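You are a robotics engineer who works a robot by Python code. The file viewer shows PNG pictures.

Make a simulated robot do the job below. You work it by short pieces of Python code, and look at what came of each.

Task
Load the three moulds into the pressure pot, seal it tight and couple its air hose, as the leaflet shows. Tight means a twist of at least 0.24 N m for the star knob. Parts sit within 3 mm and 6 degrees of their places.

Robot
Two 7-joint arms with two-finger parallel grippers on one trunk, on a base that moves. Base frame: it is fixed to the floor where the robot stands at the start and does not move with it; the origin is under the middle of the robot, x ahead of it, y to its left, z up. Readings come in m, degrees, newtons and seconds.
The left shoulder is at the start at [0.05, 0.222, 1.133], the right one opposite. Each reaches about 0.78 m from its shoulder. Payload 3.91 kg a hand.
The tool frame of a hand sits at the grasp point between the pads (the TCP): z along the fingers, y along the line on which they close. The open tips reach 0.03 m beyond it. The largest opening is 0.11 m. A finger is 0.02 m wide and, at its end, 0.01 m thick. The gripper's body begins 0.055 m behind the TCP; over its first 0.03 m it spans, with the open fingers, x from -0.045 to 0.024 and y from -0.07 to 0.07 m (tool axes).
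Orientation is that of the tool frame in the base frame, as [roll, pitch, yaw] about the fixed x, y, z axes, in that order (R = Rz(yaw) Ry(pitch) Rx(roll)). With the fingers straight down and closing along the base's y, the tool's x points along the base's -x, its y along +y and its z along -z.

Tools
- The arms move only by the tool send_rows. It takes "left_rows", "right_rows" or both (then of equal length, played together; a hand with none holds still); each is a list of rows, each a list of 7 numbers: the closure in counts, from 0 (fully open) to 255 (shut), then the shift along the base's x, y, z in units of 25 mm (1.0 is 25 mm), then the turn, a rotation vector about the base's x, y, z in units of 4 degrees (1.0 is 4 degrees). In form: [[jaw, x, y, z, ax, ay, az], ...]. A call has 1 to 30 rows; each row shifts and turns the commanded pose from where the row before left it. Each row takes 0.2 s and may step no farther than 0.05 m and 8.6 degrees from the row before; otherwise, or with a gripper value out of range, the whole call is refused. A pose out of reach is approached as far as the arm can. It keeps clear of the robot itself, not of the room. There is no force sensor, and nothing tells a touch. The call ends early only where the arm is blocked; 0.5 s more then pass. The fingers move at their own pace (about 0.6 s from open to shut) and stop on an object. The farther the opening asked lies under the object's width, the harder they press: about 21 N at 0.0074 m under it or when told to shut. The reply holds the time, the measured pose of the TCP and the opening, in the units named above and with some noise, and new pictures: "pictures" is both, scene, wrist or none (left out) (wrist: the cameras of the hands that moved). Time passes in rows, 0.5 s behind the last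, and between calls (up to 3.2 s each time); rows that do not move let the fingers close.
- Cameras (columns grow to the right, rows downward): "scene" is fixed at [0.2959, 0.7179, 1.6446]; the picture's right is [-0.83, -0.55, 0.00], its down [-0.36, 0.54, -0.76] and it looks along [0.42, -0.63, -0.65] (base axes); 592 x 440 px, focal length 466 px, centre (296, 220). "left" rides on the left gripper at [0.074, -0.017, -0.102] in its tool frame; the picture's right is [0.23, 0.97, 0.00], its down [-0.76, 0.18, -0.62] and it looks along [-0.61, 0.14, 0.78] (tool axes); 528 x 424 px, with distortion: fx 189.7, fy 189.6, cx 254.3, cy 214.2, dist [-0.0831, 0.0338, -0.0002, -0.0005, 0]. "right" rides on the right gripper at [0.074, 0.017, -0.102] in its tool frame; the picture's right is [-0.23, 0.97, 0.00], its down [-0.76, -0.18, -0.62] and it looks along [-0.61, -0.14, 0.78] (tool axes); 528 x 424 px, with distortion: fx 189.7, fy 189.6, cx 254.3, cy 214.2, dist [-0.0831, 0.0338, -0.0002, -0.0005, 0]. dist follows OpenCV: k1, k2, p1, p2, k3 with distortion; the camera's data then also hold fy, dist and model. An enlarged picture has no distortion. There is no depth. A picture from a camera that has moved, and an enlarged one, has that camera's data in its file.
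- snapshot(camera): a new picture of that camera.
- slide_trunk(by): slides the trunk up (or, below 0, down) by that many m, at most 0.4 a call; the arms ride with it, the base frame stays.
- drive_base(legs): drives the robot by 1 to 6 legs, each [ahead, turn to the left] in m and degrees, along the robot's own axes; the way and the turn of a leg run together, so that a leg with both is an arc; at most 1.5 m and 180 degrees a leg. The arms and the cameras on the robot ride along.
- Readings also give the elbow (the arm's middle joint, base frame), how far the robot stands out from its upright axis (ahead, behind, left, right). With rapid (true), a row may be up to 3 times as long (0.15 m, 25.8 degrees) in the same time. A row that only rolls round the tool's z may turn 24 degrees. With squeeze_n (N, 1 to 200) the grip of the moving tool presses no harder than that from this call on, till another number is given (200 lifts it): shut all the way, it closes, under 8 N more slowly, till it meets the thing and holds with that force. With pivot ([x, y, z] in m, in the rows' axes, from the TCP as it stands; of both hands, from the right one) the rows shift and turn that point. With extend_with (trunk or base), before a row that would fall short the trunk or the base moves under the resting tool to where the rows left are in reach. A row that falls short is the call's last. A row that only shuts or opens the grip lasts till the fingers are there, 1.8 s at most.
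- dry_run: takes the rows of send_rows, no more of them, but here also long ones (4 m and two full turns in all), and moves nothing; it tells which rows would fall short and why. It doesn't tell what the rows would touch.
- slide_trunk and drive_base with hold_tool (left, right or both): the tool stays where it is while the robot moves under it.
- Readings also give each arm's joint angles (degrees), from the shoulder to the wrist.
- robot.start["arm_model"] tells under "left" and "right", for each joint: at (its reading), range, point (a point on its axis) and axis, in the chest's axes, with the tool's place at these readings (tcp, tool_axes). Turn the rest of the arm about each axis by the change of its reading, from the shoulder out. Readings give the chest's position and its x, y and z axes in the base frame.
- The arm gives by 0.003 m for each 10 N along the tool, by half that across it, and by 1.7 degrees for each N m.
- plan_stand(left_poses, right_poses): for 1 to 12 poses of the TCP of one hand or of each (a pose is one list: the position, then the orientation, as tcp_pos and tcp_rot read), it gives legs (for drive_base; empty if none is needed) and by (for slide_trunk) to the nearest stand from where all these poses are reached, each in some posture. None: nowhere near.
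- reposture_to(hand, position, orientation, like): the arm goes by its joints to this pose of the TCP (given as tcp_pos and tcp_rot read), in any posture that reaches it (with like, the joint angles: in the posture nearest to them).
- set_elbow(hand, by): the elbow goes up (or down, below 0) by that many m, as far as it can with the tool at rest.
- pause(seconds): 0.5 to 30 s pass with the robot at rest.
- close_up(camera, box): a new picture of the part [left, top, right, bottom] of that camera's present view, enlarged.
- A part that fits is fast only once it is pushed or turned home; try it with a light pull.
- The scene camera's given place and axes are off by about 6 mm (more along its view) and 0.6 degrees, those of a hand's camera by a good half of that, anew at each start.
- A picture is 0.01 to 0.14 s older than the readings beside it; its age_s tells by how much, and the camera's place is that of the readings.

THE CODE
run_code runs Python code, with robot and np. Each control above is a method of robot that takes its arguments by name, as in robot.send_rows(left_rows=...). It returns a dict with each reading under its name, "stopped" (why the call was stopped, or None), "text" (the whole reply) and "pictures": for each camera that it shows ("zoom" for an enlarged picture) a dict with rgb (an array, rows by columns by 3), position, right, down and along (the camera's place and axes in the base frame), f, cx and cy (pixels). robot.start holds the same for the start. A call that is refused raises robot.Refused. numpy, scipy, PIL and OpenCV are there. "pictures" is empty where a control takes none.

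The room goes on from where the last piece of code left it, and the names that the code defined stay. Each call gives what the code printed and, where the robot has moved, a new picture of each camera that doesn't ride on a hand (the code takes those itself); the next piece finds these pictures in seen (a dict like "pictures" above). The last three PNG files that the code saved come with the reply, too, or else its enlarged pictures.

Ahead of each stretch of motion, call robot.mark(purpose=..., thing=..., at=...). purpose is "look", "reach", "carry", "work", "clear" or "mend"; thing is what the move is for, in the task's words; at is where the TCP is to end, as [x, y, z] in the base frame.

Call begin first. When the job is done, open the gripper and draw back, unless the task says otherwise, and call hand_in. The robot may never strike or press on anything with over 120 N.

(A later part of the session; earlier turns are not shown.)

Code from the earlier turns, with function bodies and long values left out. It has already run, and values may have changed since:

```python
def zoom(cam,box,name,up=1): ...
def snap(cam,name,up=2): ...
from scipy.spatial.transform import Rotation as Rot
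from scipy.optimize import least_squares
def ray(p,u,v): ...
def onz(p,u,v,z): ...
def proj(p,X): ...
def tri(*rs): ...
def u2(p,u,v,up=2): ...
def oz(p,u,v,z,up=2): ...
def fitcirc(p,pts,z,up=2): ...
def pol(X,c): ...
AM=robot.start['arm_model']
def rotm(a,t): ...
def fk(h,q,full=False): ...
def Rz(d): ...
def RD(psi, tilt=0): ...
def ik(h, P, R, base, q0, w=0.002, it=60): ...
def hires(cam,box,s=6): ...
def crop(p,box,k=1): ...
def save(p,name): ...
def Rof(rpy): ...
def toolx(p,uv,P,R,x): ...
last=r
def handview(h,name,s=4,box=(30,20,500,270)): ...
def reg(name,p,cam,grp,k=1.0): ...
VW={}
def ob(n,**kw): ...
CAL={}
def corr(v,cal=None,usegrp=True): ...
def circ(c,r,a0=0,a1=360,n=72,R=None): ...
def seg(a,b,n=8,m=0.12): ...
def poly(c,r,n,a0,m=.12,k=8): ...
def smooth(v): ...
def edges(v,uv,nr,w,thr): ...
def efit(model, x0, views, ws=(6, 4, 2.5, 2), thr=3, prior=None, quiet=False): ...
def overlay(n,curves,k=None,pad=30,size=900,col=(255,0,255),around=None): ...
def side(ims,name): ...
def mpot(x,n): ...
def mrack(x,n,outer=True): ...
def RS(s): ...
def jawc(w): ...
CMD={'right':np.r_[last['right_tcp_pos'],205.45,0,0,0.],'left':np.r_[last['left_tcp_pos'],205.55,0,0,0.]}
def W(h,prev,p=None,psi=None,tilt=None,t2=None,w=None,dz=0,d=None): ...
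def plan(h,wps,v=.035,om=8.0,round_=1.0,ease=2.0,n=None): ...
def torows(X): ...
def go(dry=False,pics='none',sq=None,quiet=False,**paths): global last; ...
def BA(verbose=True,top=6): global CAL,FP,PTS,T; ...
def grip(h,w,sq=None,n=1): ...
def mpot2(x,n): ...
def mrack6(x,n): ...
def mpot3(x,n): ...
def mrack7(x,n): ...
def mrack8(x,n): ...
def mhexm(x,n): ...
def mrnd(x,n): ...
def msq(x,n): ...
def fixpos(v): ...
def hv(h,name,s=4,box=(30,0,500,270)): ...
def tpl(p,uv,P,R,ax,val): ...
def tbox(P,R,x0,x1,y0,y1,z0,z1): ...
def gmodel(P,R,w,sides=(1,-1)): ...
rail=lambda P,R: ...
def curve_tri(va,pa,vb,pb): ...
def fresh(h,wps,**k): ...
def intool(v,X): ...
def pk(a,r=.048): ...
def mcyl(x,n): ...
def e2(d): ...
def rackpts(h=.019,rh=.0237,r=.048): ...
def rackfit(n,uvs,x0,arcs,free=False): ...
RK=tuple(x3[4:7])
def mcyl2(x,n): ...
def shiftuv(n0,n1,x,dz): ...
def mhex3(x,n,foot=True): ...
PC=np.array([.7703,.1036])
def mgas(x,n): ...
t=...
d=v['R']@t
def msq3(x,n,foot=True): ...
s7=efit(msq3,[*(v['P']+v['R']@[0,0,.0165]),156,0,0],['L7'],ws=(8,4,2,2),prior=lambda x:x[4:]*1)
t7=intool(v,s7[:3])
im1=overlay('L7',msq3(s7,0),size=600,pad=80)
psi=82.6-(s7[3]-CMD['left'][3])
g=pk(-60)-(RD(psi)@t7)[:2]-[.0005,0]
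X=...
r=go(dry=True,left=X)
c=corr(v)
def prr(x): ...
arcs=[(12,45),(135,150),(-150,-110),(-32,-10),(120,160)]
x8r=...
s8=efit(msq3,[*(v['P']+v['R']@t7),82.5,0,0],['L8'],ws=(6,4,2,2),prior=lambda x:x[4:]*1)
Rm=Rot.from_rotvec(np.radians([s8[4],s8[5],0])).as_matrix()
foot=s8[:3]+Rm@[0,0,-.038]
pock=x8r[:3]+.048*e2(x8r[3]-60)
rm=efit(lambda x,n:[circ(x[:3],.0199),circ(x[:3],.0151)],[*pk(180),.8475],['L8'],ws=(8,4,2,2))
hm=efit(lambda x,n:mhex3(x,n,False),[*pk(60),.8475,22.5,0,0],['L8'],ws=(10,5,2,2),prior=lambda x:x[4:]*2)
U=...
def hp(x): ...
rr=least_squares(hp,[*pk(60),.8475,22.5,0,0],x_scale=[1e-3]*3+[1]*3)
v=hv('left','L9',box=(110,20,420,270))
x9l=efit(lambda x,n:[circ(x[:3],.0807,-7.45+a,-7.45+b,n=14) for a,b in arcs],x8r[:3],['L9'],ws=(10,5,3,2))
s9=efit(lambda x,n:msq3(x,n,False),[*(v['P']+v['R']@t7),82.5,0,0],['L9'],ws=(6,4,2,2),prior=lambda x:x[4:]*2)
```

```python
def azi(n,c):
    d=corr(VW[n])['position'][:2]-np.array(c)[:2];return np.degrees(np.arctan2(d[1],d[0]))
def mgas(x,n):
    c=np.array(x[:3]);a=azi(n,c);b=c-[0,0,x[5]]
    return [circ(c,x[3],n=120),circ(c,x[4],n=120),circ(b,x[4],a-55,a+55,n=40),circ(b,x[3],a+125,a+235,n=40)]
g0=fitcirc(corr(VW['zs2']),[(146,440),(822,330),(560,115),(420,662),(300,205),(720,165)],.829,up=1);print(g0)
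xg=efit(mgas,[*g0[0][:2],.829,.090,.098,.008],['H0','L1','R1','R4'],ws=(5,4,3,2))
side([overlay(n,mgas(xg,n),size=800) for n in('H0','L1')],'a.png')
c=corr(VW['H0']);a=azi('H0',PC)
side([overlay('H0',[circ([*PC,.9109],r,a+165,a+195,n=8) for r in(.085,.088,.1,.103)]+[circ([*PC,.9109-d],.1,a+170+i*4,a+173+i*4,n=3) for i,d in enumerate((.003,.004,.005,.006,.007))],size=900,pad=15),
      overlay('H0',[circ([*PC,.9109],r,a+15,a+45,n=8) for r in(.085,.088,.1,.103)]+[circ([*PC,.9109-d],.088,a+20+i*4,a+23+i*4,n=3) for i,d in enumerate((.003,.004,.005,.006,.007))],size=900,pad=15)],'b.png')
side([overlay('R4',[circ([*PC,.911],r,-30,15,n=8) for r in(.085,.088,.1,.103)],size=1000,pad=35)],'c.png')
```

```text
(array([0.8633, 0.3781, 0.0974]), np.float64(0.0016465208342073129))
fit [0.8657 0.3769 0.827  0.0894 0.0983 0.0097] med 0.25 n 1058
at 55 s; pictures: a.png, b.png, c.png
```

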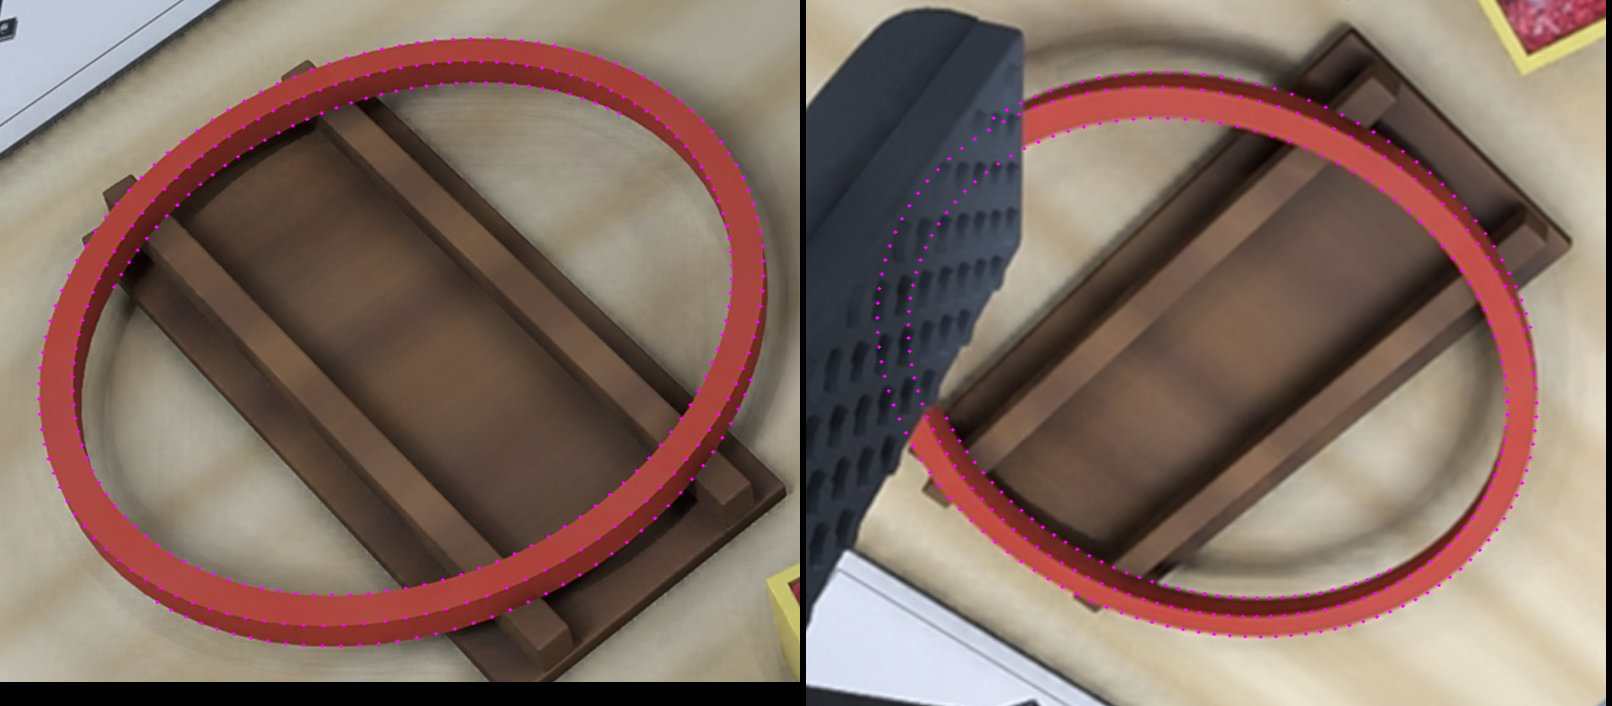

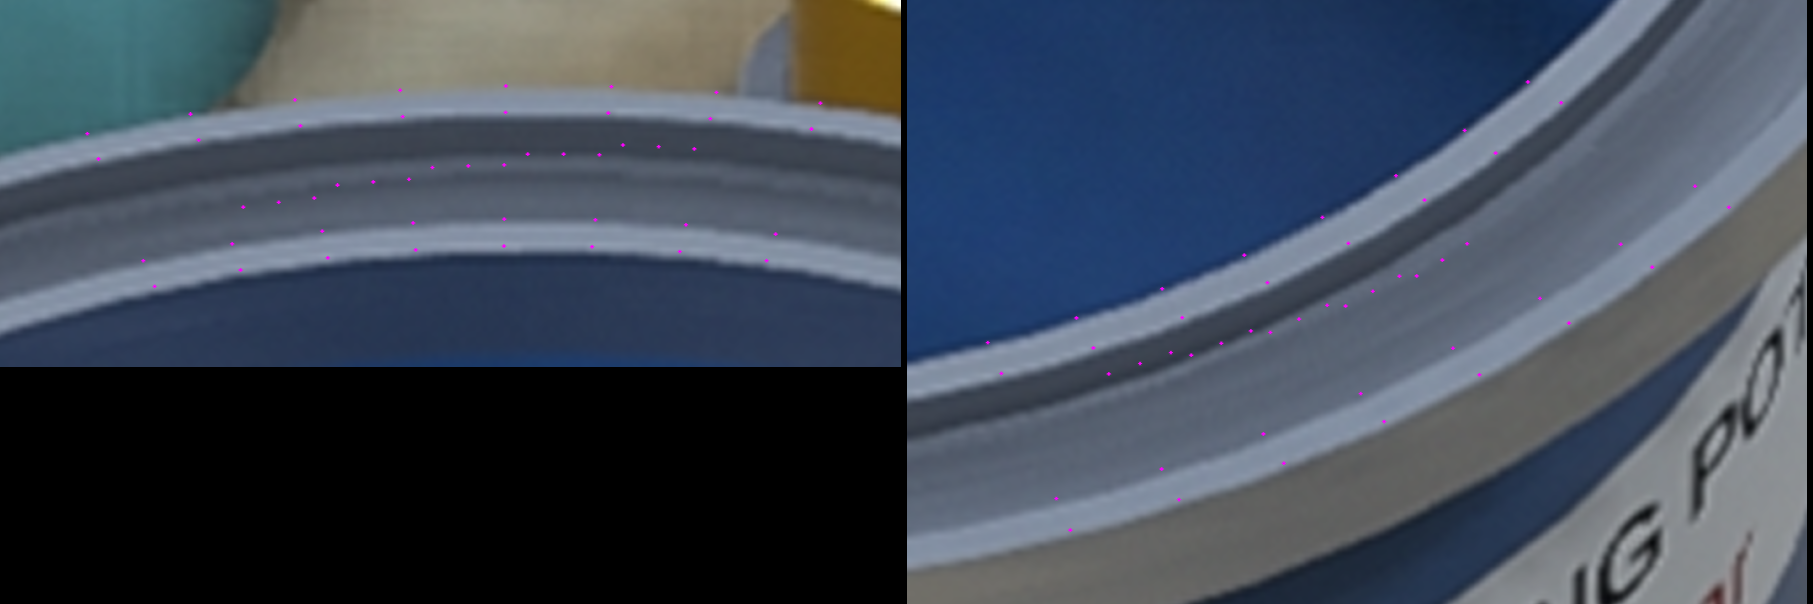

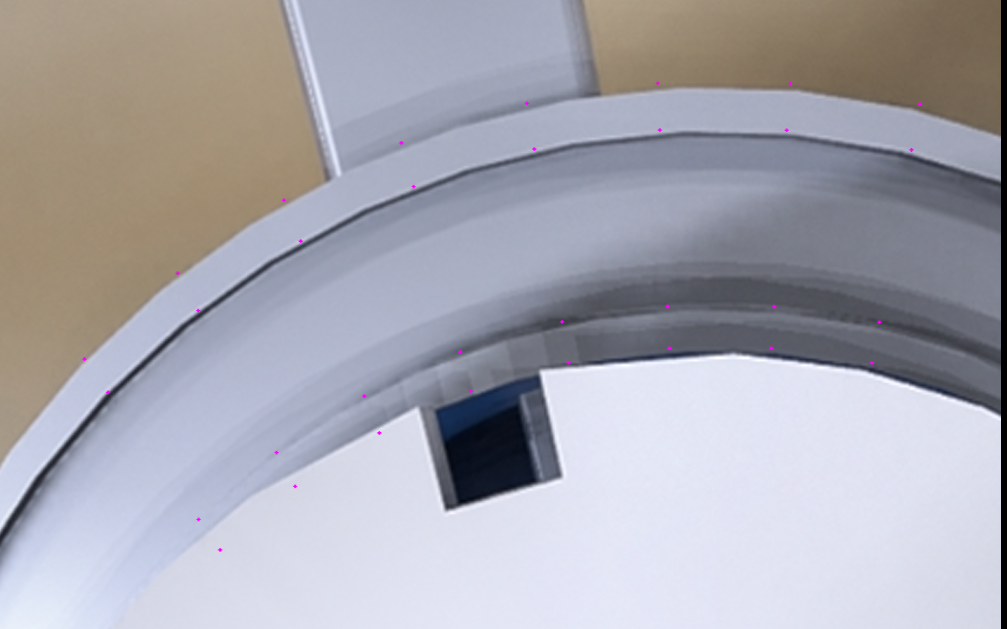

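```python
robot.mark(purpose='clear',thing='square mould',at=[.788,.061,.99])
grip('left',.041)
ga=174.;gp=xg[:3]+.0939*e2(ga);print(gp)
robot.mark(purpose='reach',thing='gasket',at=[gp[0],gp[1],.8505])
wp=[dict(dz=.085,v=.028),dict(dz=.05),dict(p=[gp[0],gp[1]-.04,1.0],psi=ga-90,w=.03),dict(p=[gp[0]-.0005,gp[1],.95]),dict(p=[gp[0]-.0005,gp[1],.89],w=.026,v=.025)]
X=plan('left',wp,v=.04);r=go(dry=True,left=X)
if 'every row' in r['text']:
    go(left=X);v=hv('left','L10',box=(110,0,528,270))
    def mgl(x,n):
        c=np.array(x[:3]);return [circ(c,.0894,95,168,n=60),circ(c,.0983,95,168,n=60),circ(c,.0894,215,260,n=30),circ(c,.0983,215,260,n=30)]
    g10=efit(mgl,xg[:3],['L10'],ws=(10,6,3,2),prior=lambda x:(x[2]-.827)*3e3)
    t=intool(v,g10+.0939*e2(ga));print(t)
    side([overlay('L10',mgl(g10,0),size=1200,pad=150)],'a.png')
    H1=hires('scene',[215,195,335,305],6);reg('H1',H1,'scene',None);save(H1,'b.png')
```

```text
left t 56.0 cmd [  0.7883   0.0614   0.8634  82.268    0.       0.     160.127 ] err mm [1.8 1.  0. ] deg [-0.2   0.03 -0.07] w 0.0411 q [86.7, -12.0, -101.9, 69.8, 90.9, -78.3, -41.2] elb [0.6184, 0.2879, 1.1113] chest 1.1302
["left joints allow a turn about the tool's z of: [130.0, -210.0]"]
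[0.7723 0.3867 0.827 ]
18 rows; every row is in reach
left t 60.0 cmd [  0.7718   0.3867   0.89    84.       0.       0.     194.8367] err mm [-0.   0.9 -0.5] deg [-0.18  0.22 -0.1 ] w 0.0271 q [86.8, 31.8, -95.6, 79.1, 88.9, -82.3, -74.1] elb [0.4978, 0.4741, 1.1165] chest 1.1349
["left joints allow a turn about the tool's z of: [90.0, -240.0]"]
fit [0.8652 0.3769 0.8269] med 0.22 n 152
[-0.0002  0.0002  0.0628]
at 60 s; pictures: scene, a.png, b.png
```

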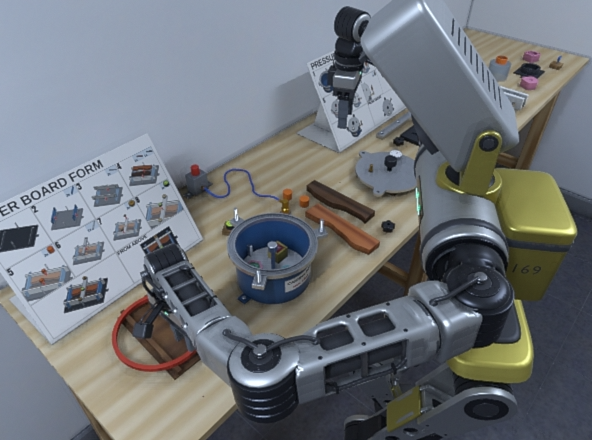

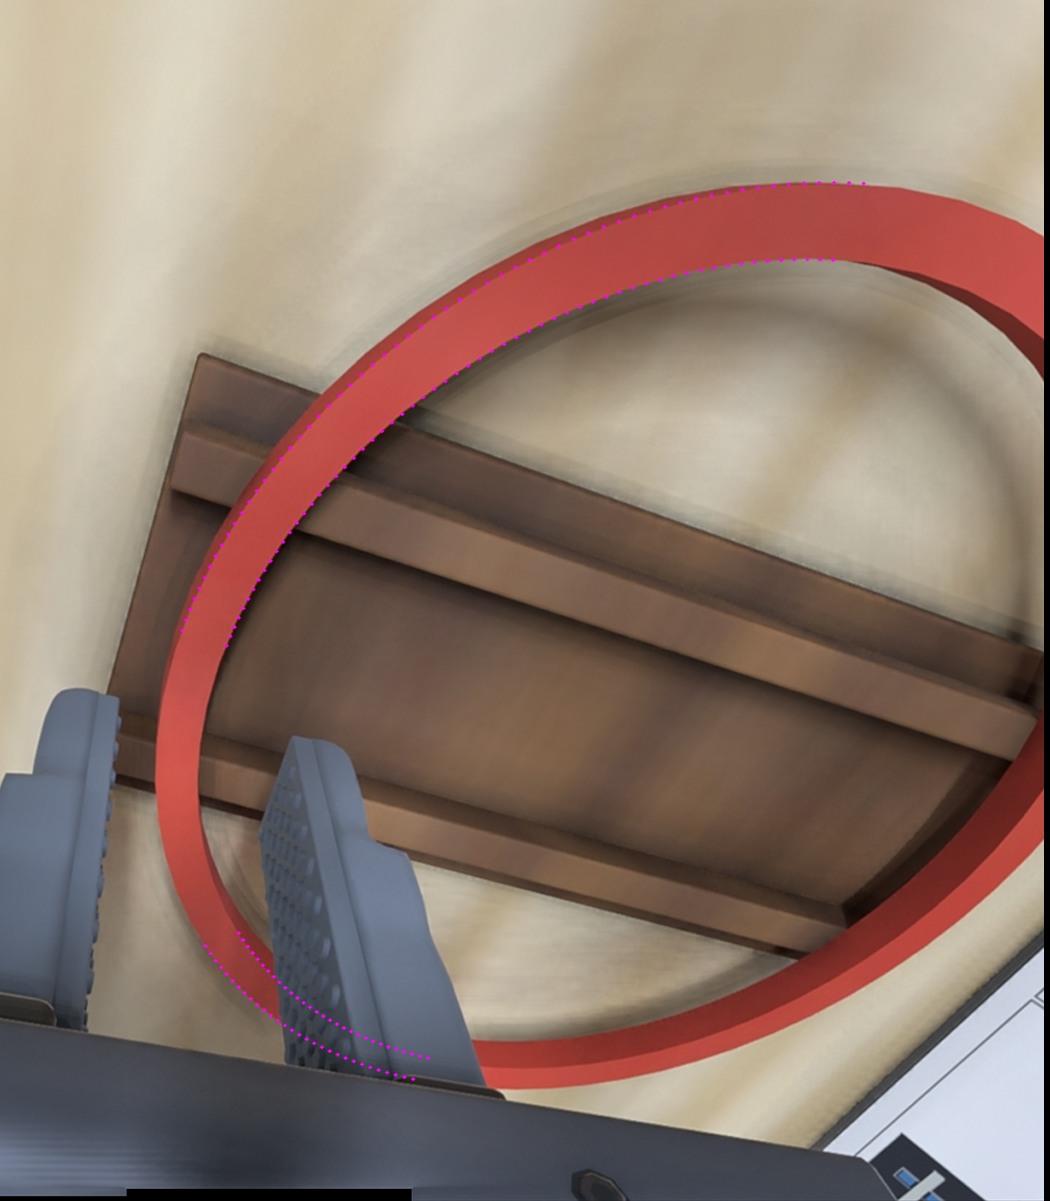

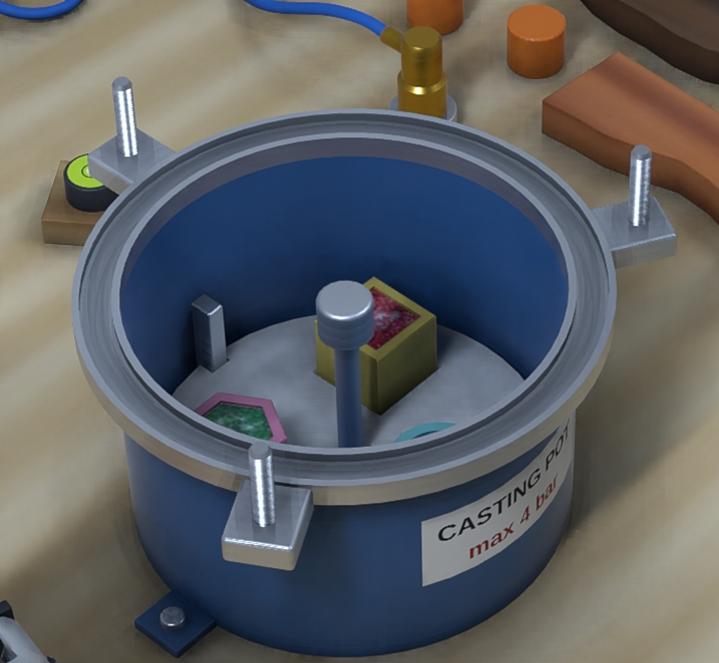

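```python
d=v['R']@t
go(left=plan('left',[dict(d=[d[0],d[1],-.015],w=.022),dict(dz=d[2]+.0235+.015)],v=.018,ease=1.5),quiet=True)
grip('left',0.)
robot.mark(purpose='carry',thing='gasket',at=[.677,.115,.942])
go(left=plan('left',[dict(dz=.05)],v=.018,ease=1.5))
v=hv('left','L11',box=(160,0,528,270));v2=hv('right','R16',box=(250,20,528,250))
def mg6(x,n):
    c=np.array(x[:3]);R=Rot.from_rotvec(np.radians([x[3],x[4],0])).as_matrix();a=azi(n,c);b=c+R@[0,0,-.0098]
    if n[0]=='L': return [circ(c,.0894,20,160,n=90,R=R),circ(c,.0983,20,160,n=90,R=R),circ(c,.0894,-75,-10,n=40,R=R),circ(c,.0983,-75,-10,n=40,R=R)]
    return [circ(c,.0894,-170,150,n=120,R=R),circ(c,.0983,-170,150,n=120,R=R)]
side([v['rgb'],v2['rgb']],'a.png')
```

```text
["left joints allow a turn about the tool's z of: [90.0, -240.0]"]
left t 61.7 cmd [  0.7717   0.3863   0.8507  84.       0.       0.     255.    ] err mm [-1.6  0.7 -0.4] deg [-0.09  0.11 -0.  ] w 0.0086 q [85.0, 30.9, -99.6, 77.6, 88.5, -77.2, -74.2] elb [0.5047, 0.4714, 1.1014] chest 1.1309
["left joints allow a turn about the tool's z of: [90.0, -240.0]"]
left t 63.0 cmd [  0.7717   0.3863   0.9007  84.       0.       0.     255.    ] err mm [ 0.5  0.8 -1.2] deg [-0.17  0.32 -0.1 ] w 0.0086 q [89.4, 32.1, -96.7, 80.0, 90.9, -83.1, -73.8] elb [0.5029, 0.481, 1.1258] chest 1.1309
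["left joints allow a turn about the tool's z of: [90.0, -240.0]"]
at 63 s; pictures: scene
```

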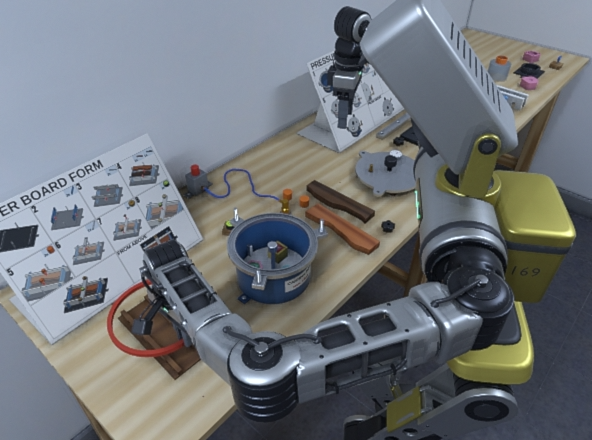

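```python
c0=v['P']+v['R']@[0,.0939,.0235]
g11=efit(mg6,[*c0,0,0],['L11','R16'],ws=(25,15,8,4,2));print(c0,intool(v,g11[:3]))
save(overlay('L11',mg6(g11,'L11'),size=1000,pad=100),'a.png');save(overlay('R16',mg6(g11,'R16'),size=800),'b.png')
```

```text
fit [ 0.8647  0.375   0.8763 -0.012   0.3451] med 0.52 n 382
[0.8652 0.3765 0.876 ] [-0.0016  0.0936  0.0232]
at 63 s; pictures: a.png, b.png
```

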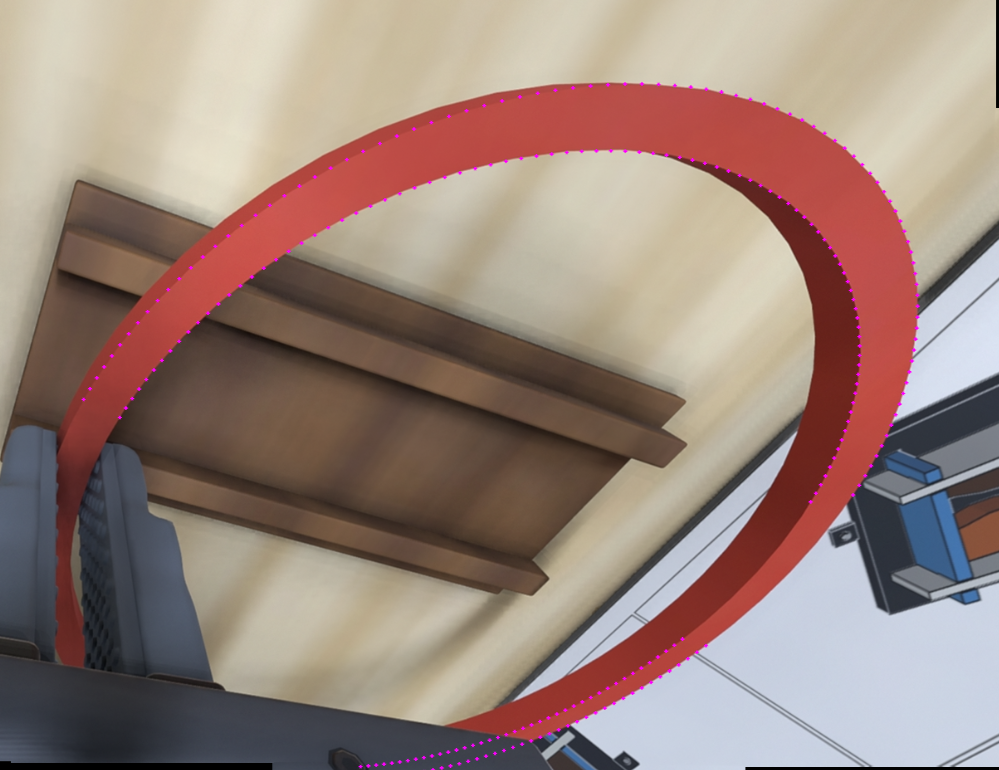

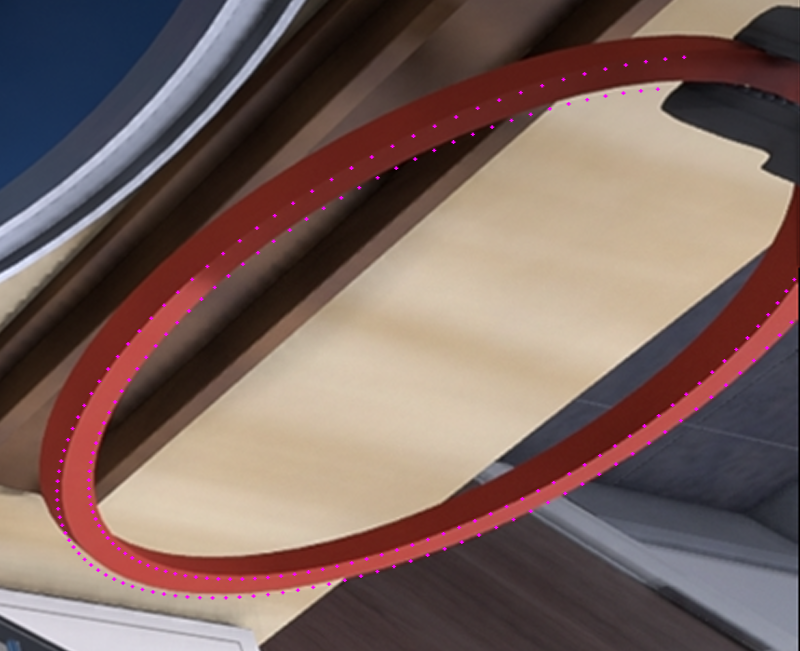

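```python
tg=intool(v,g11[:3]);g=PC-(RD(84)@tg)[:2];print(g)
X=plan('left',[dict(p=[.765,.365,1.008]),dict(p=[g[0]+.004,g[1]+.012,1.008]),dict(p=[g[0],g[1],.985],v=.02),dict(p=[g[0],g[1],.952],v=.015)],v=.035)
print(np.round(X[:,:3],3))
go(left=X)
v=hv('left','L12',box=(160,0,528,270));v2=hv('right','R17',box=(250,20,528,250))
save(v,'a.png');save(v2,'b.png')
```

```text
[0.6774 0.115 ]
[[0.772 0.386 0.901]
 [0.771 0.385 0.909]
 [0.77  0.38  0.935]
 [0.767 0.373 0.968]
 [0.764 0.362 0.997]
 [0.755 0.337 1.007]
 [0.744 0.305 1.008]
 [0.732 0.272 1.008]
 [0.721 0.24  1.008]
 [0.709 0.207 1.008]
 [0.698 0.174 1.008]
 [0.687 0.144 1.007]
 [0.68  0.124 0.997]
 [0.678 0.116 0.982]
 [0.677 0.115 0.967]
 [0.677 0.115 0.956]
 [0.677 0.115 0.952]]
left t 66.5 cmd [  0.6774   0.115    0.952   84.       0.       0.     255.    ] err mm [ 0.7 -1.2 -0.7] deg [-0.07  0.31 -0.1 ] w 0.0086 q [97.1, 8.4, -94.3, 108.3, 95.9, -84.7, -22.3] elb [0.5815, 0.3828, 1.1645] chest 1.1317
["left joints allow a turn about the tool's z of: [150.0, -230.0]"]
at 67 s; pictures: scene, a.png, b.png
```

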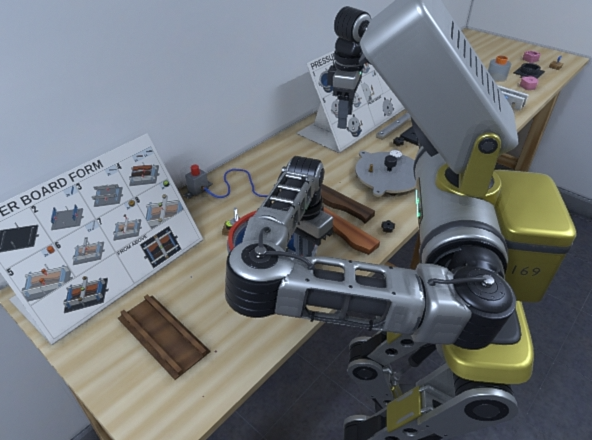

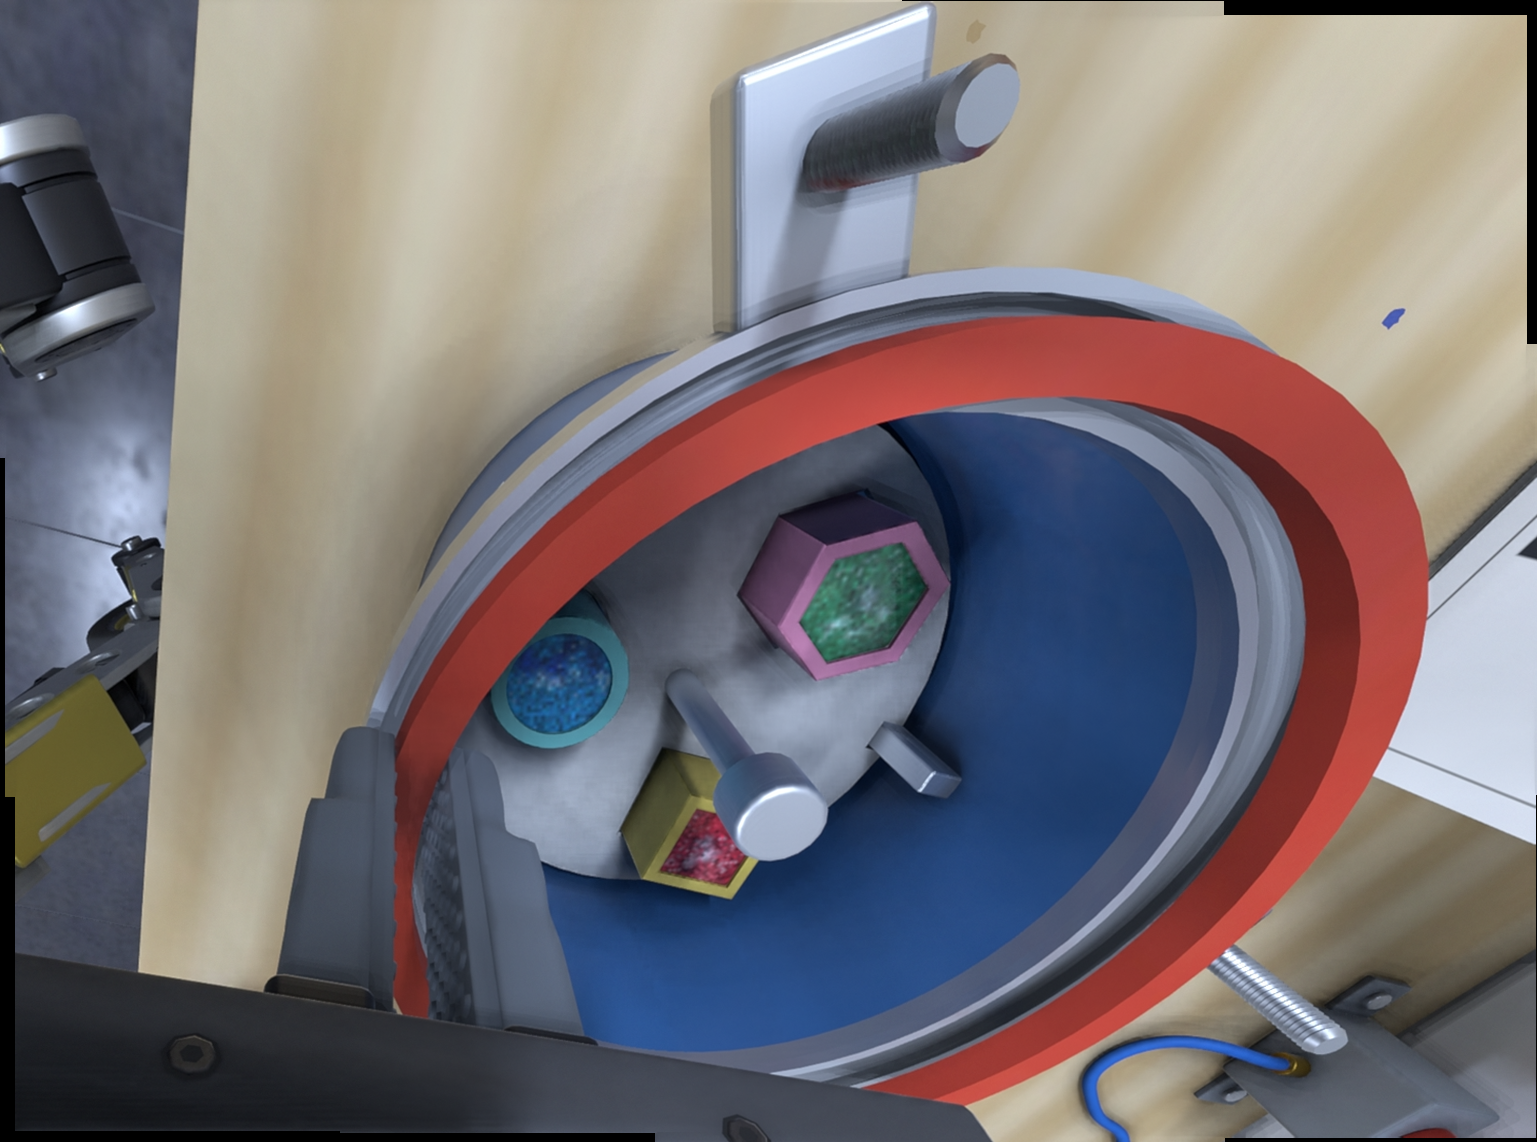

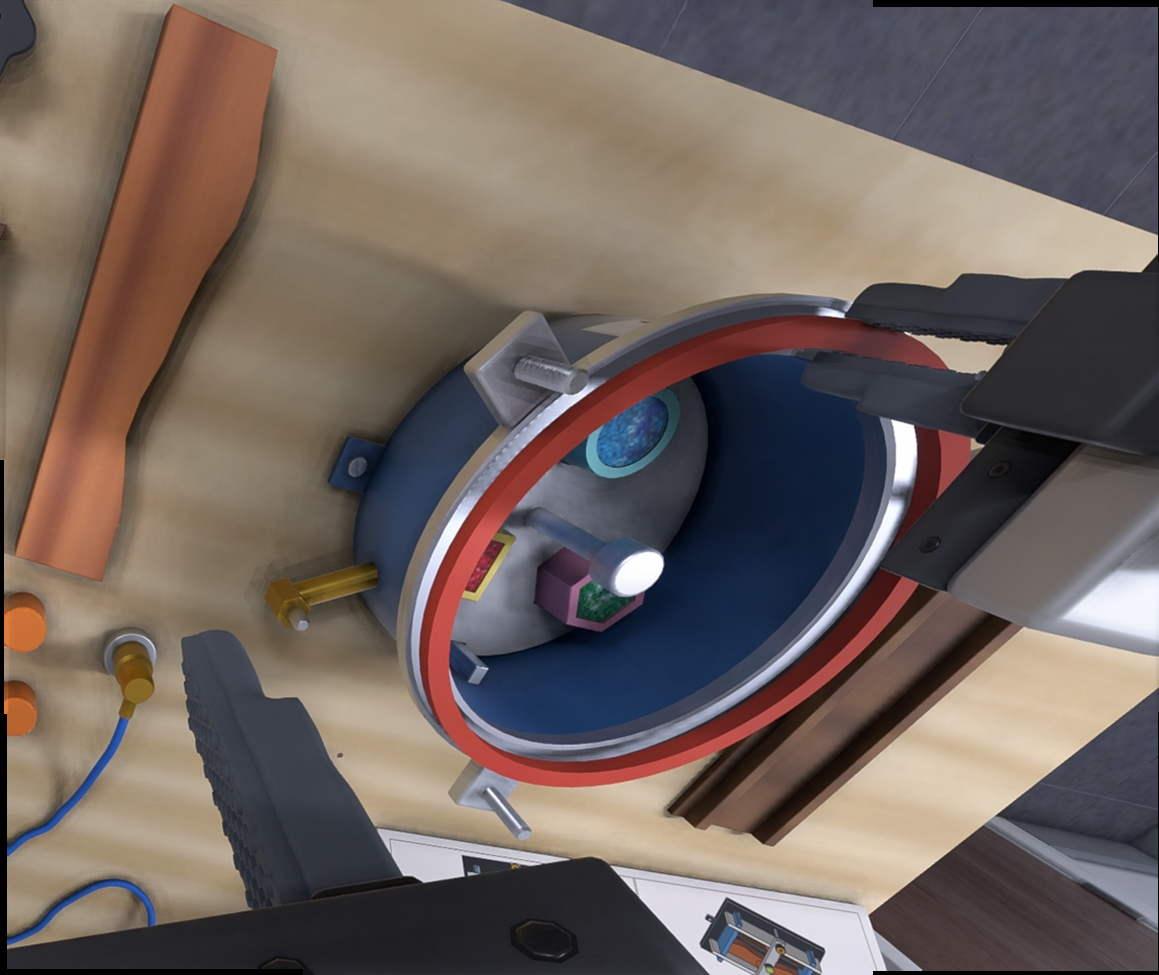

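```python
POT=np.array([.7702,.1035,.9109])
def shiftview(n,dX):
    # the world seems shifted by dX in view n: move the camera by -dX
    v=VW[n];Rc=np.array([v['right'],v['down'],v['along']])
    e=CAL.get(v['grp'],np.zeros(6)).copy();e[:3]-=Rc@dX;CAL[v['grp']]=e
mL=lambda x,n:[circ(x[:3],.1029,85,150,n=40),circ(x[:3],.0849,-60,75,n=70)]
mR=lambda x,n:[circ(x[:3],.1029,-110,-40,n=40),circ(x[:3],.0849,-10,140,n=70)]
a=efit(mL,POT,['L12'],ws=(10,6,3,2));shiftview('L12',a-POT)
b=efit(mR,POT,['R17'],ws=(6,4,3,2));shiftview('R17',b-POT)
def mg6(x,n):
    c=np.array(x[:3]);R=Rot.from_rotvec(np.radians([x[3],x[4],0])).as_matrix();b=c+R@[0,0,-.0098]
    if n[0]=='L': return [circ(c,.0894,110,160,n=40,R=R),circ(c,.0983,-30,105,n=90,R=R),circ(b,.0894,-30,70,n=60,R=R),circ(b,.0983,125,160,n=30,R=R)]
    return [circ(c,.0894,-150,-30,n=60,R=R),circ(c,.0983,-10,90,n=60,R=R),circ(b,.0983,-110,-40,n=40,R=R),circ(b,.0894,20,120,n=60,R=R)]
g12=efit(mg6,[*PC,.9275,0,0],['L12','R17'],ws=(10,6,4,2));print('offset',(POT-g12[:3])*1e3)
for n in('L12','R17'):efit(mg6,g12,[n],ws=(4,2),prior=lambda x:(x[3:]-g12[3:])*20)
save(overlay('L12',mg6(g12,'L')+mL(POT,0),size=1200),'a.png');save(overlay('R17',mg6(g12,'R')+mR(POT,0),size=900),'b.png')
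```

```text
fit [0.7696 0.103  0.9103] med 0.18 n 110
fit [0.7692 0.1044 0.9101] med 0.12 n 107
fit [0.7712 0.1027 0.9283 0.1009 0.3199] med 0.3 n 432
offset [ -0.9771   0.7598 -17.4217]
fit [ 0.7712  0.1028  0.9285 -0.0296  0.3832] med 0.19 n 219
fit [0.7711 0.1024 0.9288 0.1248 0.3594] med 0.23 n 215
at 67 s; pictures: a.png, b.png
```

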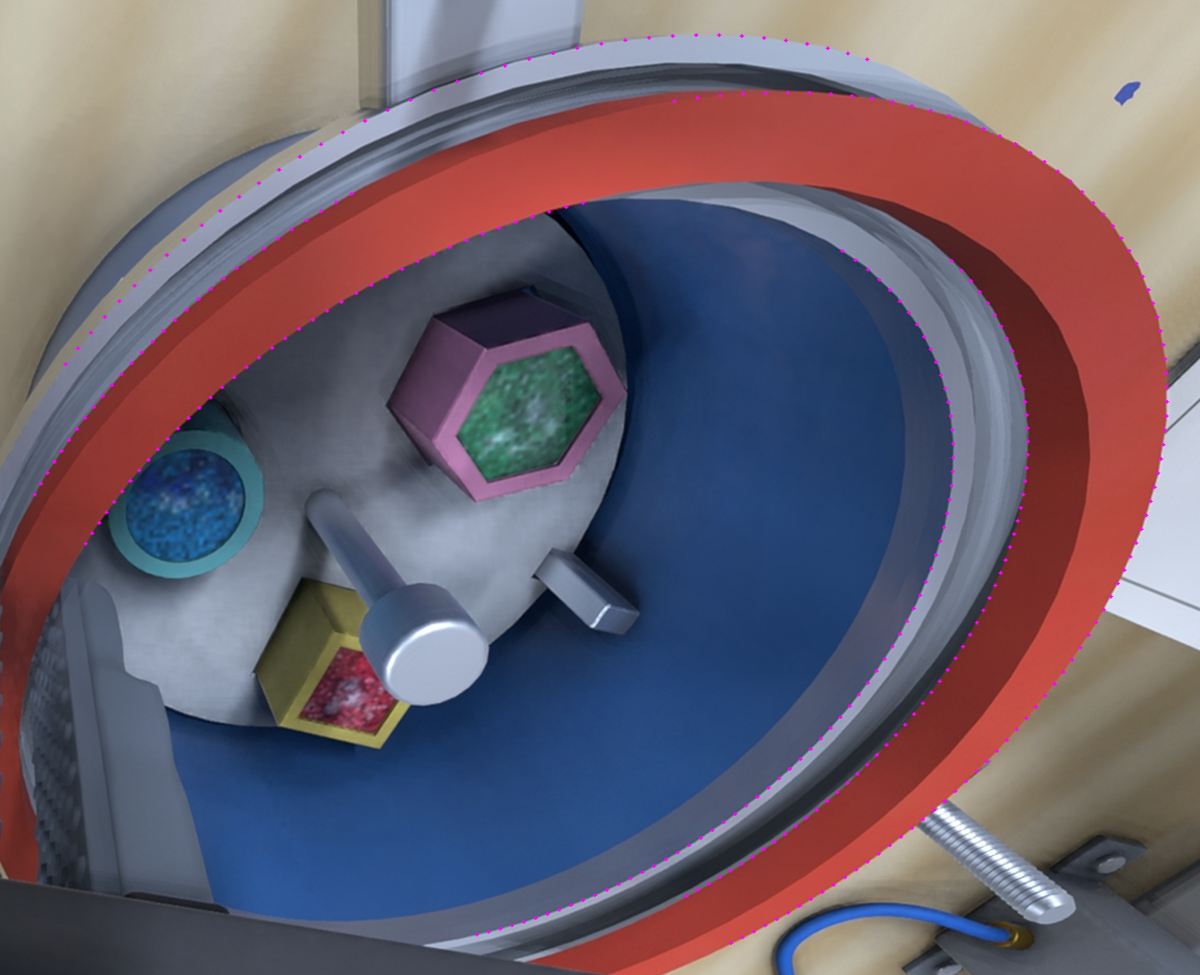

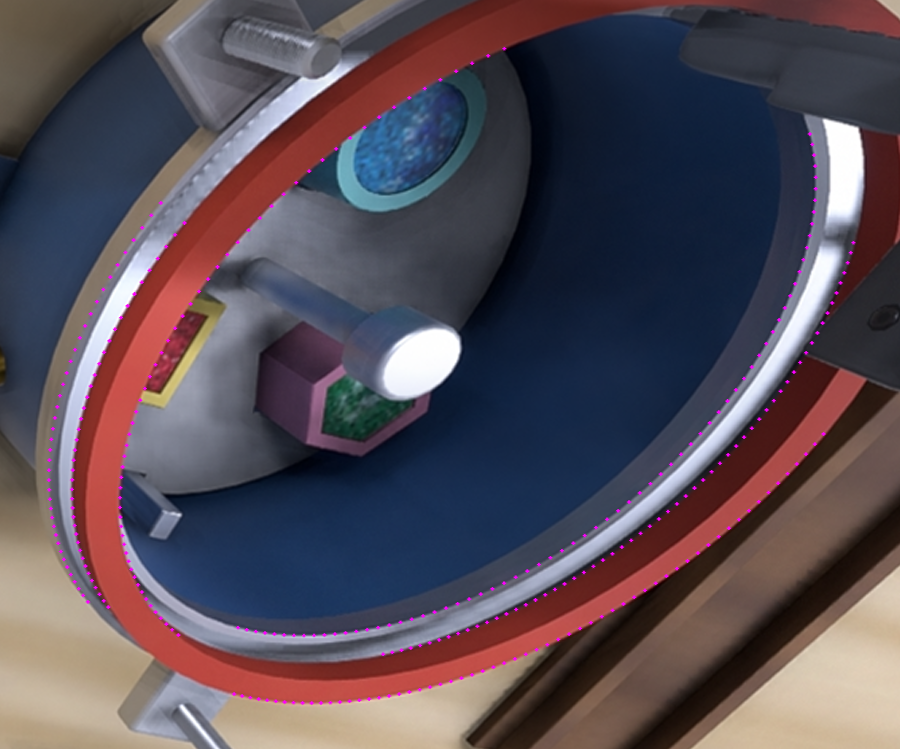

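```python
go(left=plan('left',[dict(d=[-.001,.0008,-.005],v=.006),dict(dz=-.0052,v=.004)],ease=1))
robot.mark(purpose='clear',thing='gasket',at=[.676,.116,1.0])
grip('left',.022)
v=hv('left','L13',box=(160,0,528,270));v2=hv('right','R18',box=(250,20,528,250))
a=efit(mL,POT,['L13'],ws=(10,6,3,2));shiftview('L13',a-POT)
b=efit(mR,POT,['R18'],ws=(6,4,3,2));shiftview('R18',b-POT)
def mg7(x,n): return mg6(x,n)[:2]
g13=efit(mg7,[*PC,.917,0,0],['L13','R18'],ws=(8,5,3,2));print('offset',(g13[:3]-POT)*1e3)
save(overlay('L13',mg7(g13,'L')+mL(POT,0),size=1000),'a.png')
def mlid(x,n):
    c=np.array(x[:3]);L=[]
    for k in range(3):
        a=x[3]+120*k;L+=[circ(c,.103,a+14,a+106,n=30),circ(c+.119*e2(a),x[4],n=16),circ(c+.119*e2(a),x[5],a-70,a+70,n=12)]
    return L
print(PTS['lidh1'],PTS['lidh2'])
h3=onz(corr(VW['Zlid']),885,418,PTS['lidh1'][2]);lc=(PTS['lidh1']+PTS['lidh2']+h3)/3;print(lc,[pol(p,lc[:2]) for p in(PTS['lidh1'],PTS['lidh2'],h3)])
xl=efit(mlid,[*lc,99.5,.005,.013],['H0','HL0','R1'],ws=(4,3,2))
def mkn(x,n):
    c=np.array([xl[0],xl[1],x[0]]);a=azi(n,c);return [circ(c,x[1]-.001,a+110,a+250,n=30),circ(c-[0,0,x[2]],x[1],a-70,a+70,n=30)]
xk=efit(mkn,[.874,.019,.022],['H0'],ws=(8,5,3,2))
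save(overlay('H0',mlid(xl,0)+mkn(xk,'H0'),size=1000),'b.png')
```

```text
left t 67.5 cmd [  0.6764   0.1158   0.9418  84.       0.       0.     255.    ] err mm [0.5 0.  1.3] deg [-0.07  0.31 -0.1 ] w 0.0086 q [96.2, 8.6, -95.3, 108.9, 94.6, -83.8, -21.9] elb [0.582, 0.3887, 1.1607] chest 1.1317
["left joints allow a turn about the tool's z of: [150.0, -230.0]"]
left t 68.5 cmd [  0.6764   0.1158   0.9418  84.       0.       0.     204.0926] err mm [0.4 0.  1.3] deg [-0.17  0.32 -0.1 ] w 0.0217 q [96.1, 8.6, -95.3, 108.9, 94.6, -83.9, -21.9] elb [0.582, 0.3887, 1.1607] chest 1.1317
["left joints allow a turn about the tool's z of: [150.0, -230.0]"]
fit [0.7689 0.1031 0.9126] med 0.54 n 84
fit [0.7708 0.1028 0.9132] med 0.55 n 96
fit [0.7672 0.1035 0.9184 0.7176 2.0545] med 0.58 n 158
offset [-2.9762 -0.0373  7.4825]
[ 0.6977 -0.3081  0.825 ] [ 0.8294 -0.4661  0.8252]
[ 0.7179 -0.4251  0.8251] [(0.1187, 99.8), (0.1188, -20.2), (0.1188, -140.3)]
fit [ 0.7184 -0.4264  0.824  99.7787  0.0046  0.0134] med 0.24 n 343
fit [0.8758 0.0185 0.0301] med 0.17 n 36
at 69 s; pictures: scene, a.png, b.png
```

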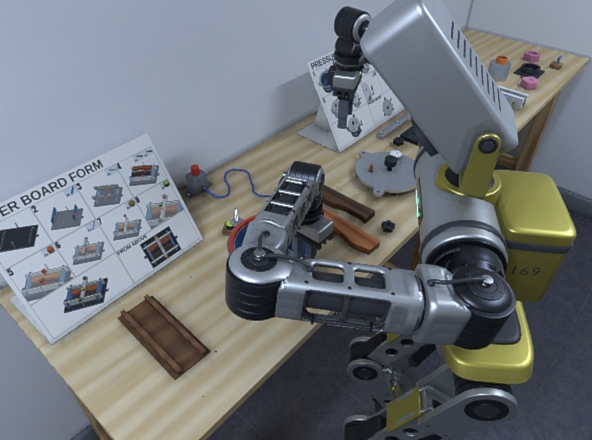

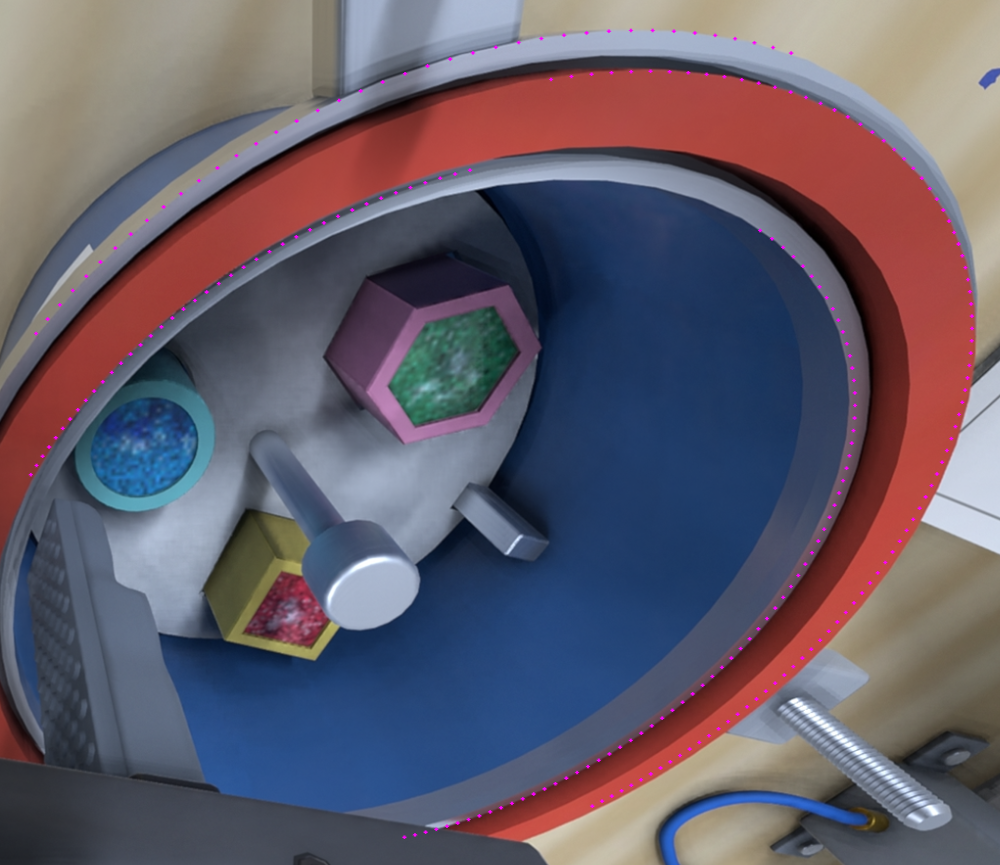

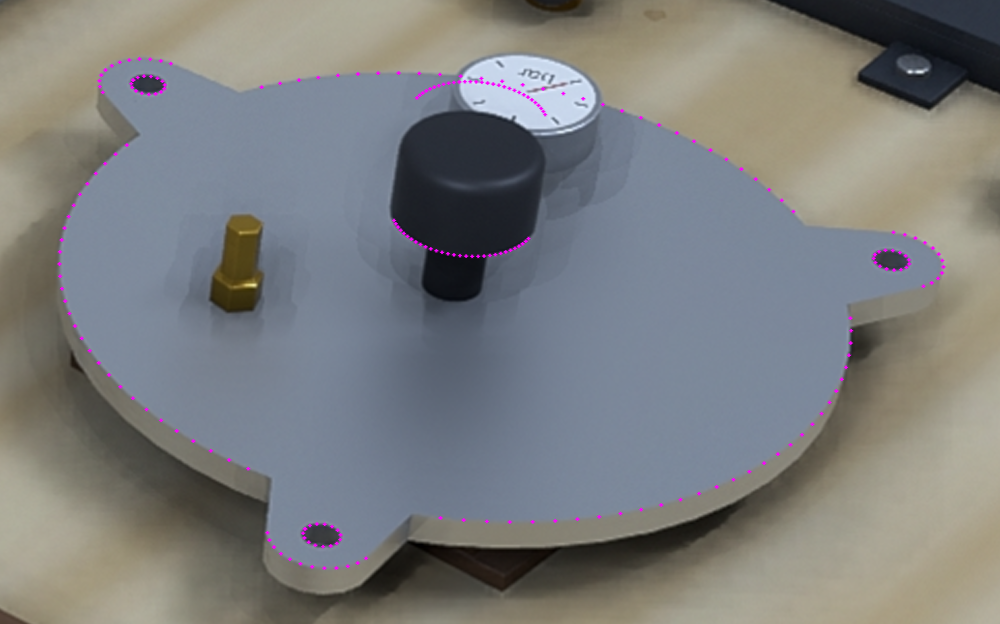

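```python
def redview(n):
    c=corr(VW[n]);im=c['rgb'].astype(np.float32);m=np.clip(((im[...,0]-np.maximum(im[...,1],im[...,2]))/(im.sum(2)+15)-.05)/.12,0,1)
    q=dict(c);q['rgb']=np.repeat((m*255).astype(np.uint8)[...,None],3,2);return q
def efit2(model,x0,cams,**k):
    for n,c in cams.items(): VW['_'+n]=dict(c,cam='none',grp=None)
    return efit(lambda x,n:model(x,n[1:]),x0,['_'+n for n in cams],**k)
for n in('L13','R18'):CAL.pop(n,None)
mL2=lambda x,n:[circ(x[:3],.1029,45,150,n=70),circ(x[:3],.0849,20,130,n=70)]
a=efit(mL2,POT,['L13'],ws=(5,4,3,2));shiftview('L13',a-POT)
CAL['R18']=CAL['R17']+np.r_[np.array([VW['R18'][k] for k in('right','down','along')])@(VW['R17']['position']-VW['R18']['position']),0,0,0]
g13=efit2(mg7,[*PC,.917,0,0],{n:redview(n) for n in('L13','R18')},ws=(8,5,3,2),thr=10);print('offset',(g13[:3]-POT)*1e3)
save(overlay('L13',mg7(g13,'L')+mL2(POT,0),size=900),'a.png');save(overlay('R18',mg7(g13,'R'),size=900),'b.png')
K={'k1':PTS['k1'],'k3':PTS['k3'],'k2':onz(corr(VW['Zlid']),581,109,PTS['k1'][2])};print(K)
ST={k:np.r_[POT[:2]+.119*e2(a)[:2],.945] for k,a in(('s1',-7.4),('s3',112.6),('s2',232.6))};print(ST)
ps=[('lid',[.718,-.426,.872]),('lidup',[.74,-.2,1.04]),('lidon',[.77,.1035,.97]),('k1',K['k1']+[0,0,.015]),('k2',K['k2']+[0,0,.015]),('k3',K['k3']+[0,0,.015])]+[(k,s+[0,0,.02]) for k,s in ST.items()]+[('coup',[.875,-.097,.86])]
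for base in [(.3745,.017,25.5,1.133),(.335,.0,14,1.133),(.325,-.003,18,1.133),(.35,.008,8,1.133)]:
    print(base)
    for n,P in ps:
        sh=np.array([base[0],base[1],base[3]])+Rz(base[2])@np.array(AM['right']['point'][1]);dv=np.array(P)+[0,0,.19]-sh
        az=np.degrees(np.arctan2(dv[1],dv[0]));d=np.linalg.norm(dv);ha=np.degrees(np.arccos(min(1,d/.587)))
        q,e=ik('right',P,RD(az+ha),base,[92,np.clip(90-(az-ha-base[2])-90+0,-20,140),-100,2*ha,-90,80,0],it=150)
        print('  ',n,'d=%.3f'%d,'err %.3f'%e,np.round(q))
```

```text
fit [0.7702 0.1033 0.9098] med 0.23 n 140
fit [ 0.7698  0.1037  0.9162  0.0663 -0.3382] med 0.33 n 227
offset [-0.4289  0.1953  5.3167]
{'k1': array([ 0.6126, -0.199 ,  0.8218]), 'k3': array([ 0.6037, -0.5933,  0.8202]), 'k2': array([ 0.7713, -0.6133,  0.8218])}
{'s1': array([0.8882, 0.0882, 0.945 ]), 's3': array([0.7245, 0.2134, 0.945 ]), 's2': array([0.6979, 0.009 , 0.945 ])}
(0.3745, 0.017, 25.5, 1.133)
   lid d=0.340 err 0.000 [  90.  134. -104.  117.  -97.   77.    7.]
   lidup d=0.248 err 0.000 [105.  99. -79. 138. -71. 109.  12.]
   lidon d=0.369 err 0.000 [ 99.  33. -96. 110. -83.  87.   5.]
   k1 d=0.149 err 0.068 [   5.  104.  -60.  143. -123.   46.   26.]
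   k2 d=0.530 err 0.000 [  98.  114. -115.   59.  -83.   73.    5.]
   k3 d=0.453 err 0.000 [  95.  146. -109.   87.  -93.   74.    6.]
   s1 d=0.450 err 0.000 [ 98.  34. -97.  88. -84.  88.   4.]
   s3 d=0.430 err 0.000 [ 98.  10. -95.  94. -83.  86.   4.]
   s2 d=0.251 err 0.000 [100.  49. -95. 137. -84.  87.   6.]
   coup d=0.375 err 0.000 [  88.   67. -103.  108.  -96.   76.    7.]
(0.335, 0.0, 14, 1.133)
   lid d=0.365 err 0.000 [  89.  106. -103.  111.  -95.   77.    7.]
   lidup d=0.318 err 0.000 [108.  72. -90. 122. -76. 102.   8.]
   lidon d=0.454 err 0.000 [ 98.  14. -95.  87. -82.  87.   4.]
   k1 d=0.205 err 0.017 [  53.   80.  -84.  143. -117.   78.    9.]
   k2 d=0.539 err 0.000 [  82.   89. -108.   54.  -74.   69.    4.]
   k3 d=0.437 err 0.000 [  93.  125. -111.   92.  -92.   71.    7.]
   s1 d=0.537 err 0.000 [ 95.   8. -96.  55. -83.  89.   4.]
   s3 d=0.507 err 0.000 [ 96.  -8. -94.  68. -82.  88.   4.]
   s2 d=0.337 err 0.000 [ 99.  32. -95. 118. -83.  86.   5.]
   coup d=0.458 err 0.000 [  87.   42. -102.   85.  -91.   76.    6.]
(0.325, -0.003, 18, 1.133)
   lid d=0.365 err 0.000 [  89.  111. -103.  111.  -95.   77.    7.]
   lidup d=0.314 err 0.000 [108.  77. -89. 123. -76. 103.   8.]
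   lidon d=0.448 err 0.000 [ 98.  19. -95.  88. -82.  87.   4.]
   k1 d=0.202 err 0.020 [  49.   84.  -81.  143. -117.   75.   10.]
   k2 d=0.540 err 0.000 [  85.   93. -112.   54.  -73.   69.    4.]
   k3 d=0.440 err 0.000 [  94.  129. -111.   91.  -93.   72.    7.]
   s1 d=0.532 err 0.000 [ 95.  14. -96.  58. -83.  89.   4.]
   s3 d=0.501 err 0.000 [ 96.  -3. -95.  71. -82.  88.   4.]
   s2 d=0.331 err 0.000 [ 99.  37. -96. 119. -84.  86.   5.]
   coup d=0.453 err 0.000 [  87.   47. -102.   87.  -91.   76.    6.]
(0.35, 0.008, 8, 1.133)
   lid d=0.370 err 0.000 [  89.   98. -103.  110.  -95.   77.    6.]
   lidup d=0.324 err 0.000 [108.  66. -91. 121. -75. 100.   7.]
   lidon d=0.460 err 0.000 [ 98.   7. -94.  85. -82.  87.   4.]
   k1 d=0.211 err 0.011 [  61.   74.  -91.  143. -117.   79.    8.]
   k2 d=0.542 err 0.000 [  80.   82. -104.   53.  -76.   71.    4.]
   k3 d=0.439 err 0.000 [  92.  117. -111.   91.  -91.   70.    7.]
   s1 d=0.544 err 0.000 [ 95.   1. -95.  52. -83.  89.   4.]
   s3 d=0.512 err 0.000 [ 96. -14. -94.  66. -82.  88.   4.]
   s2 d=0.343 err 0.000 [ 99.  26. -95. 116. -83.  86.   5.]
   coup d=0.465 err 0.000 [  87.   35. -102.   83.  -91.   77.    6.]
at 69 s; pictures: a.png, b.png
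```

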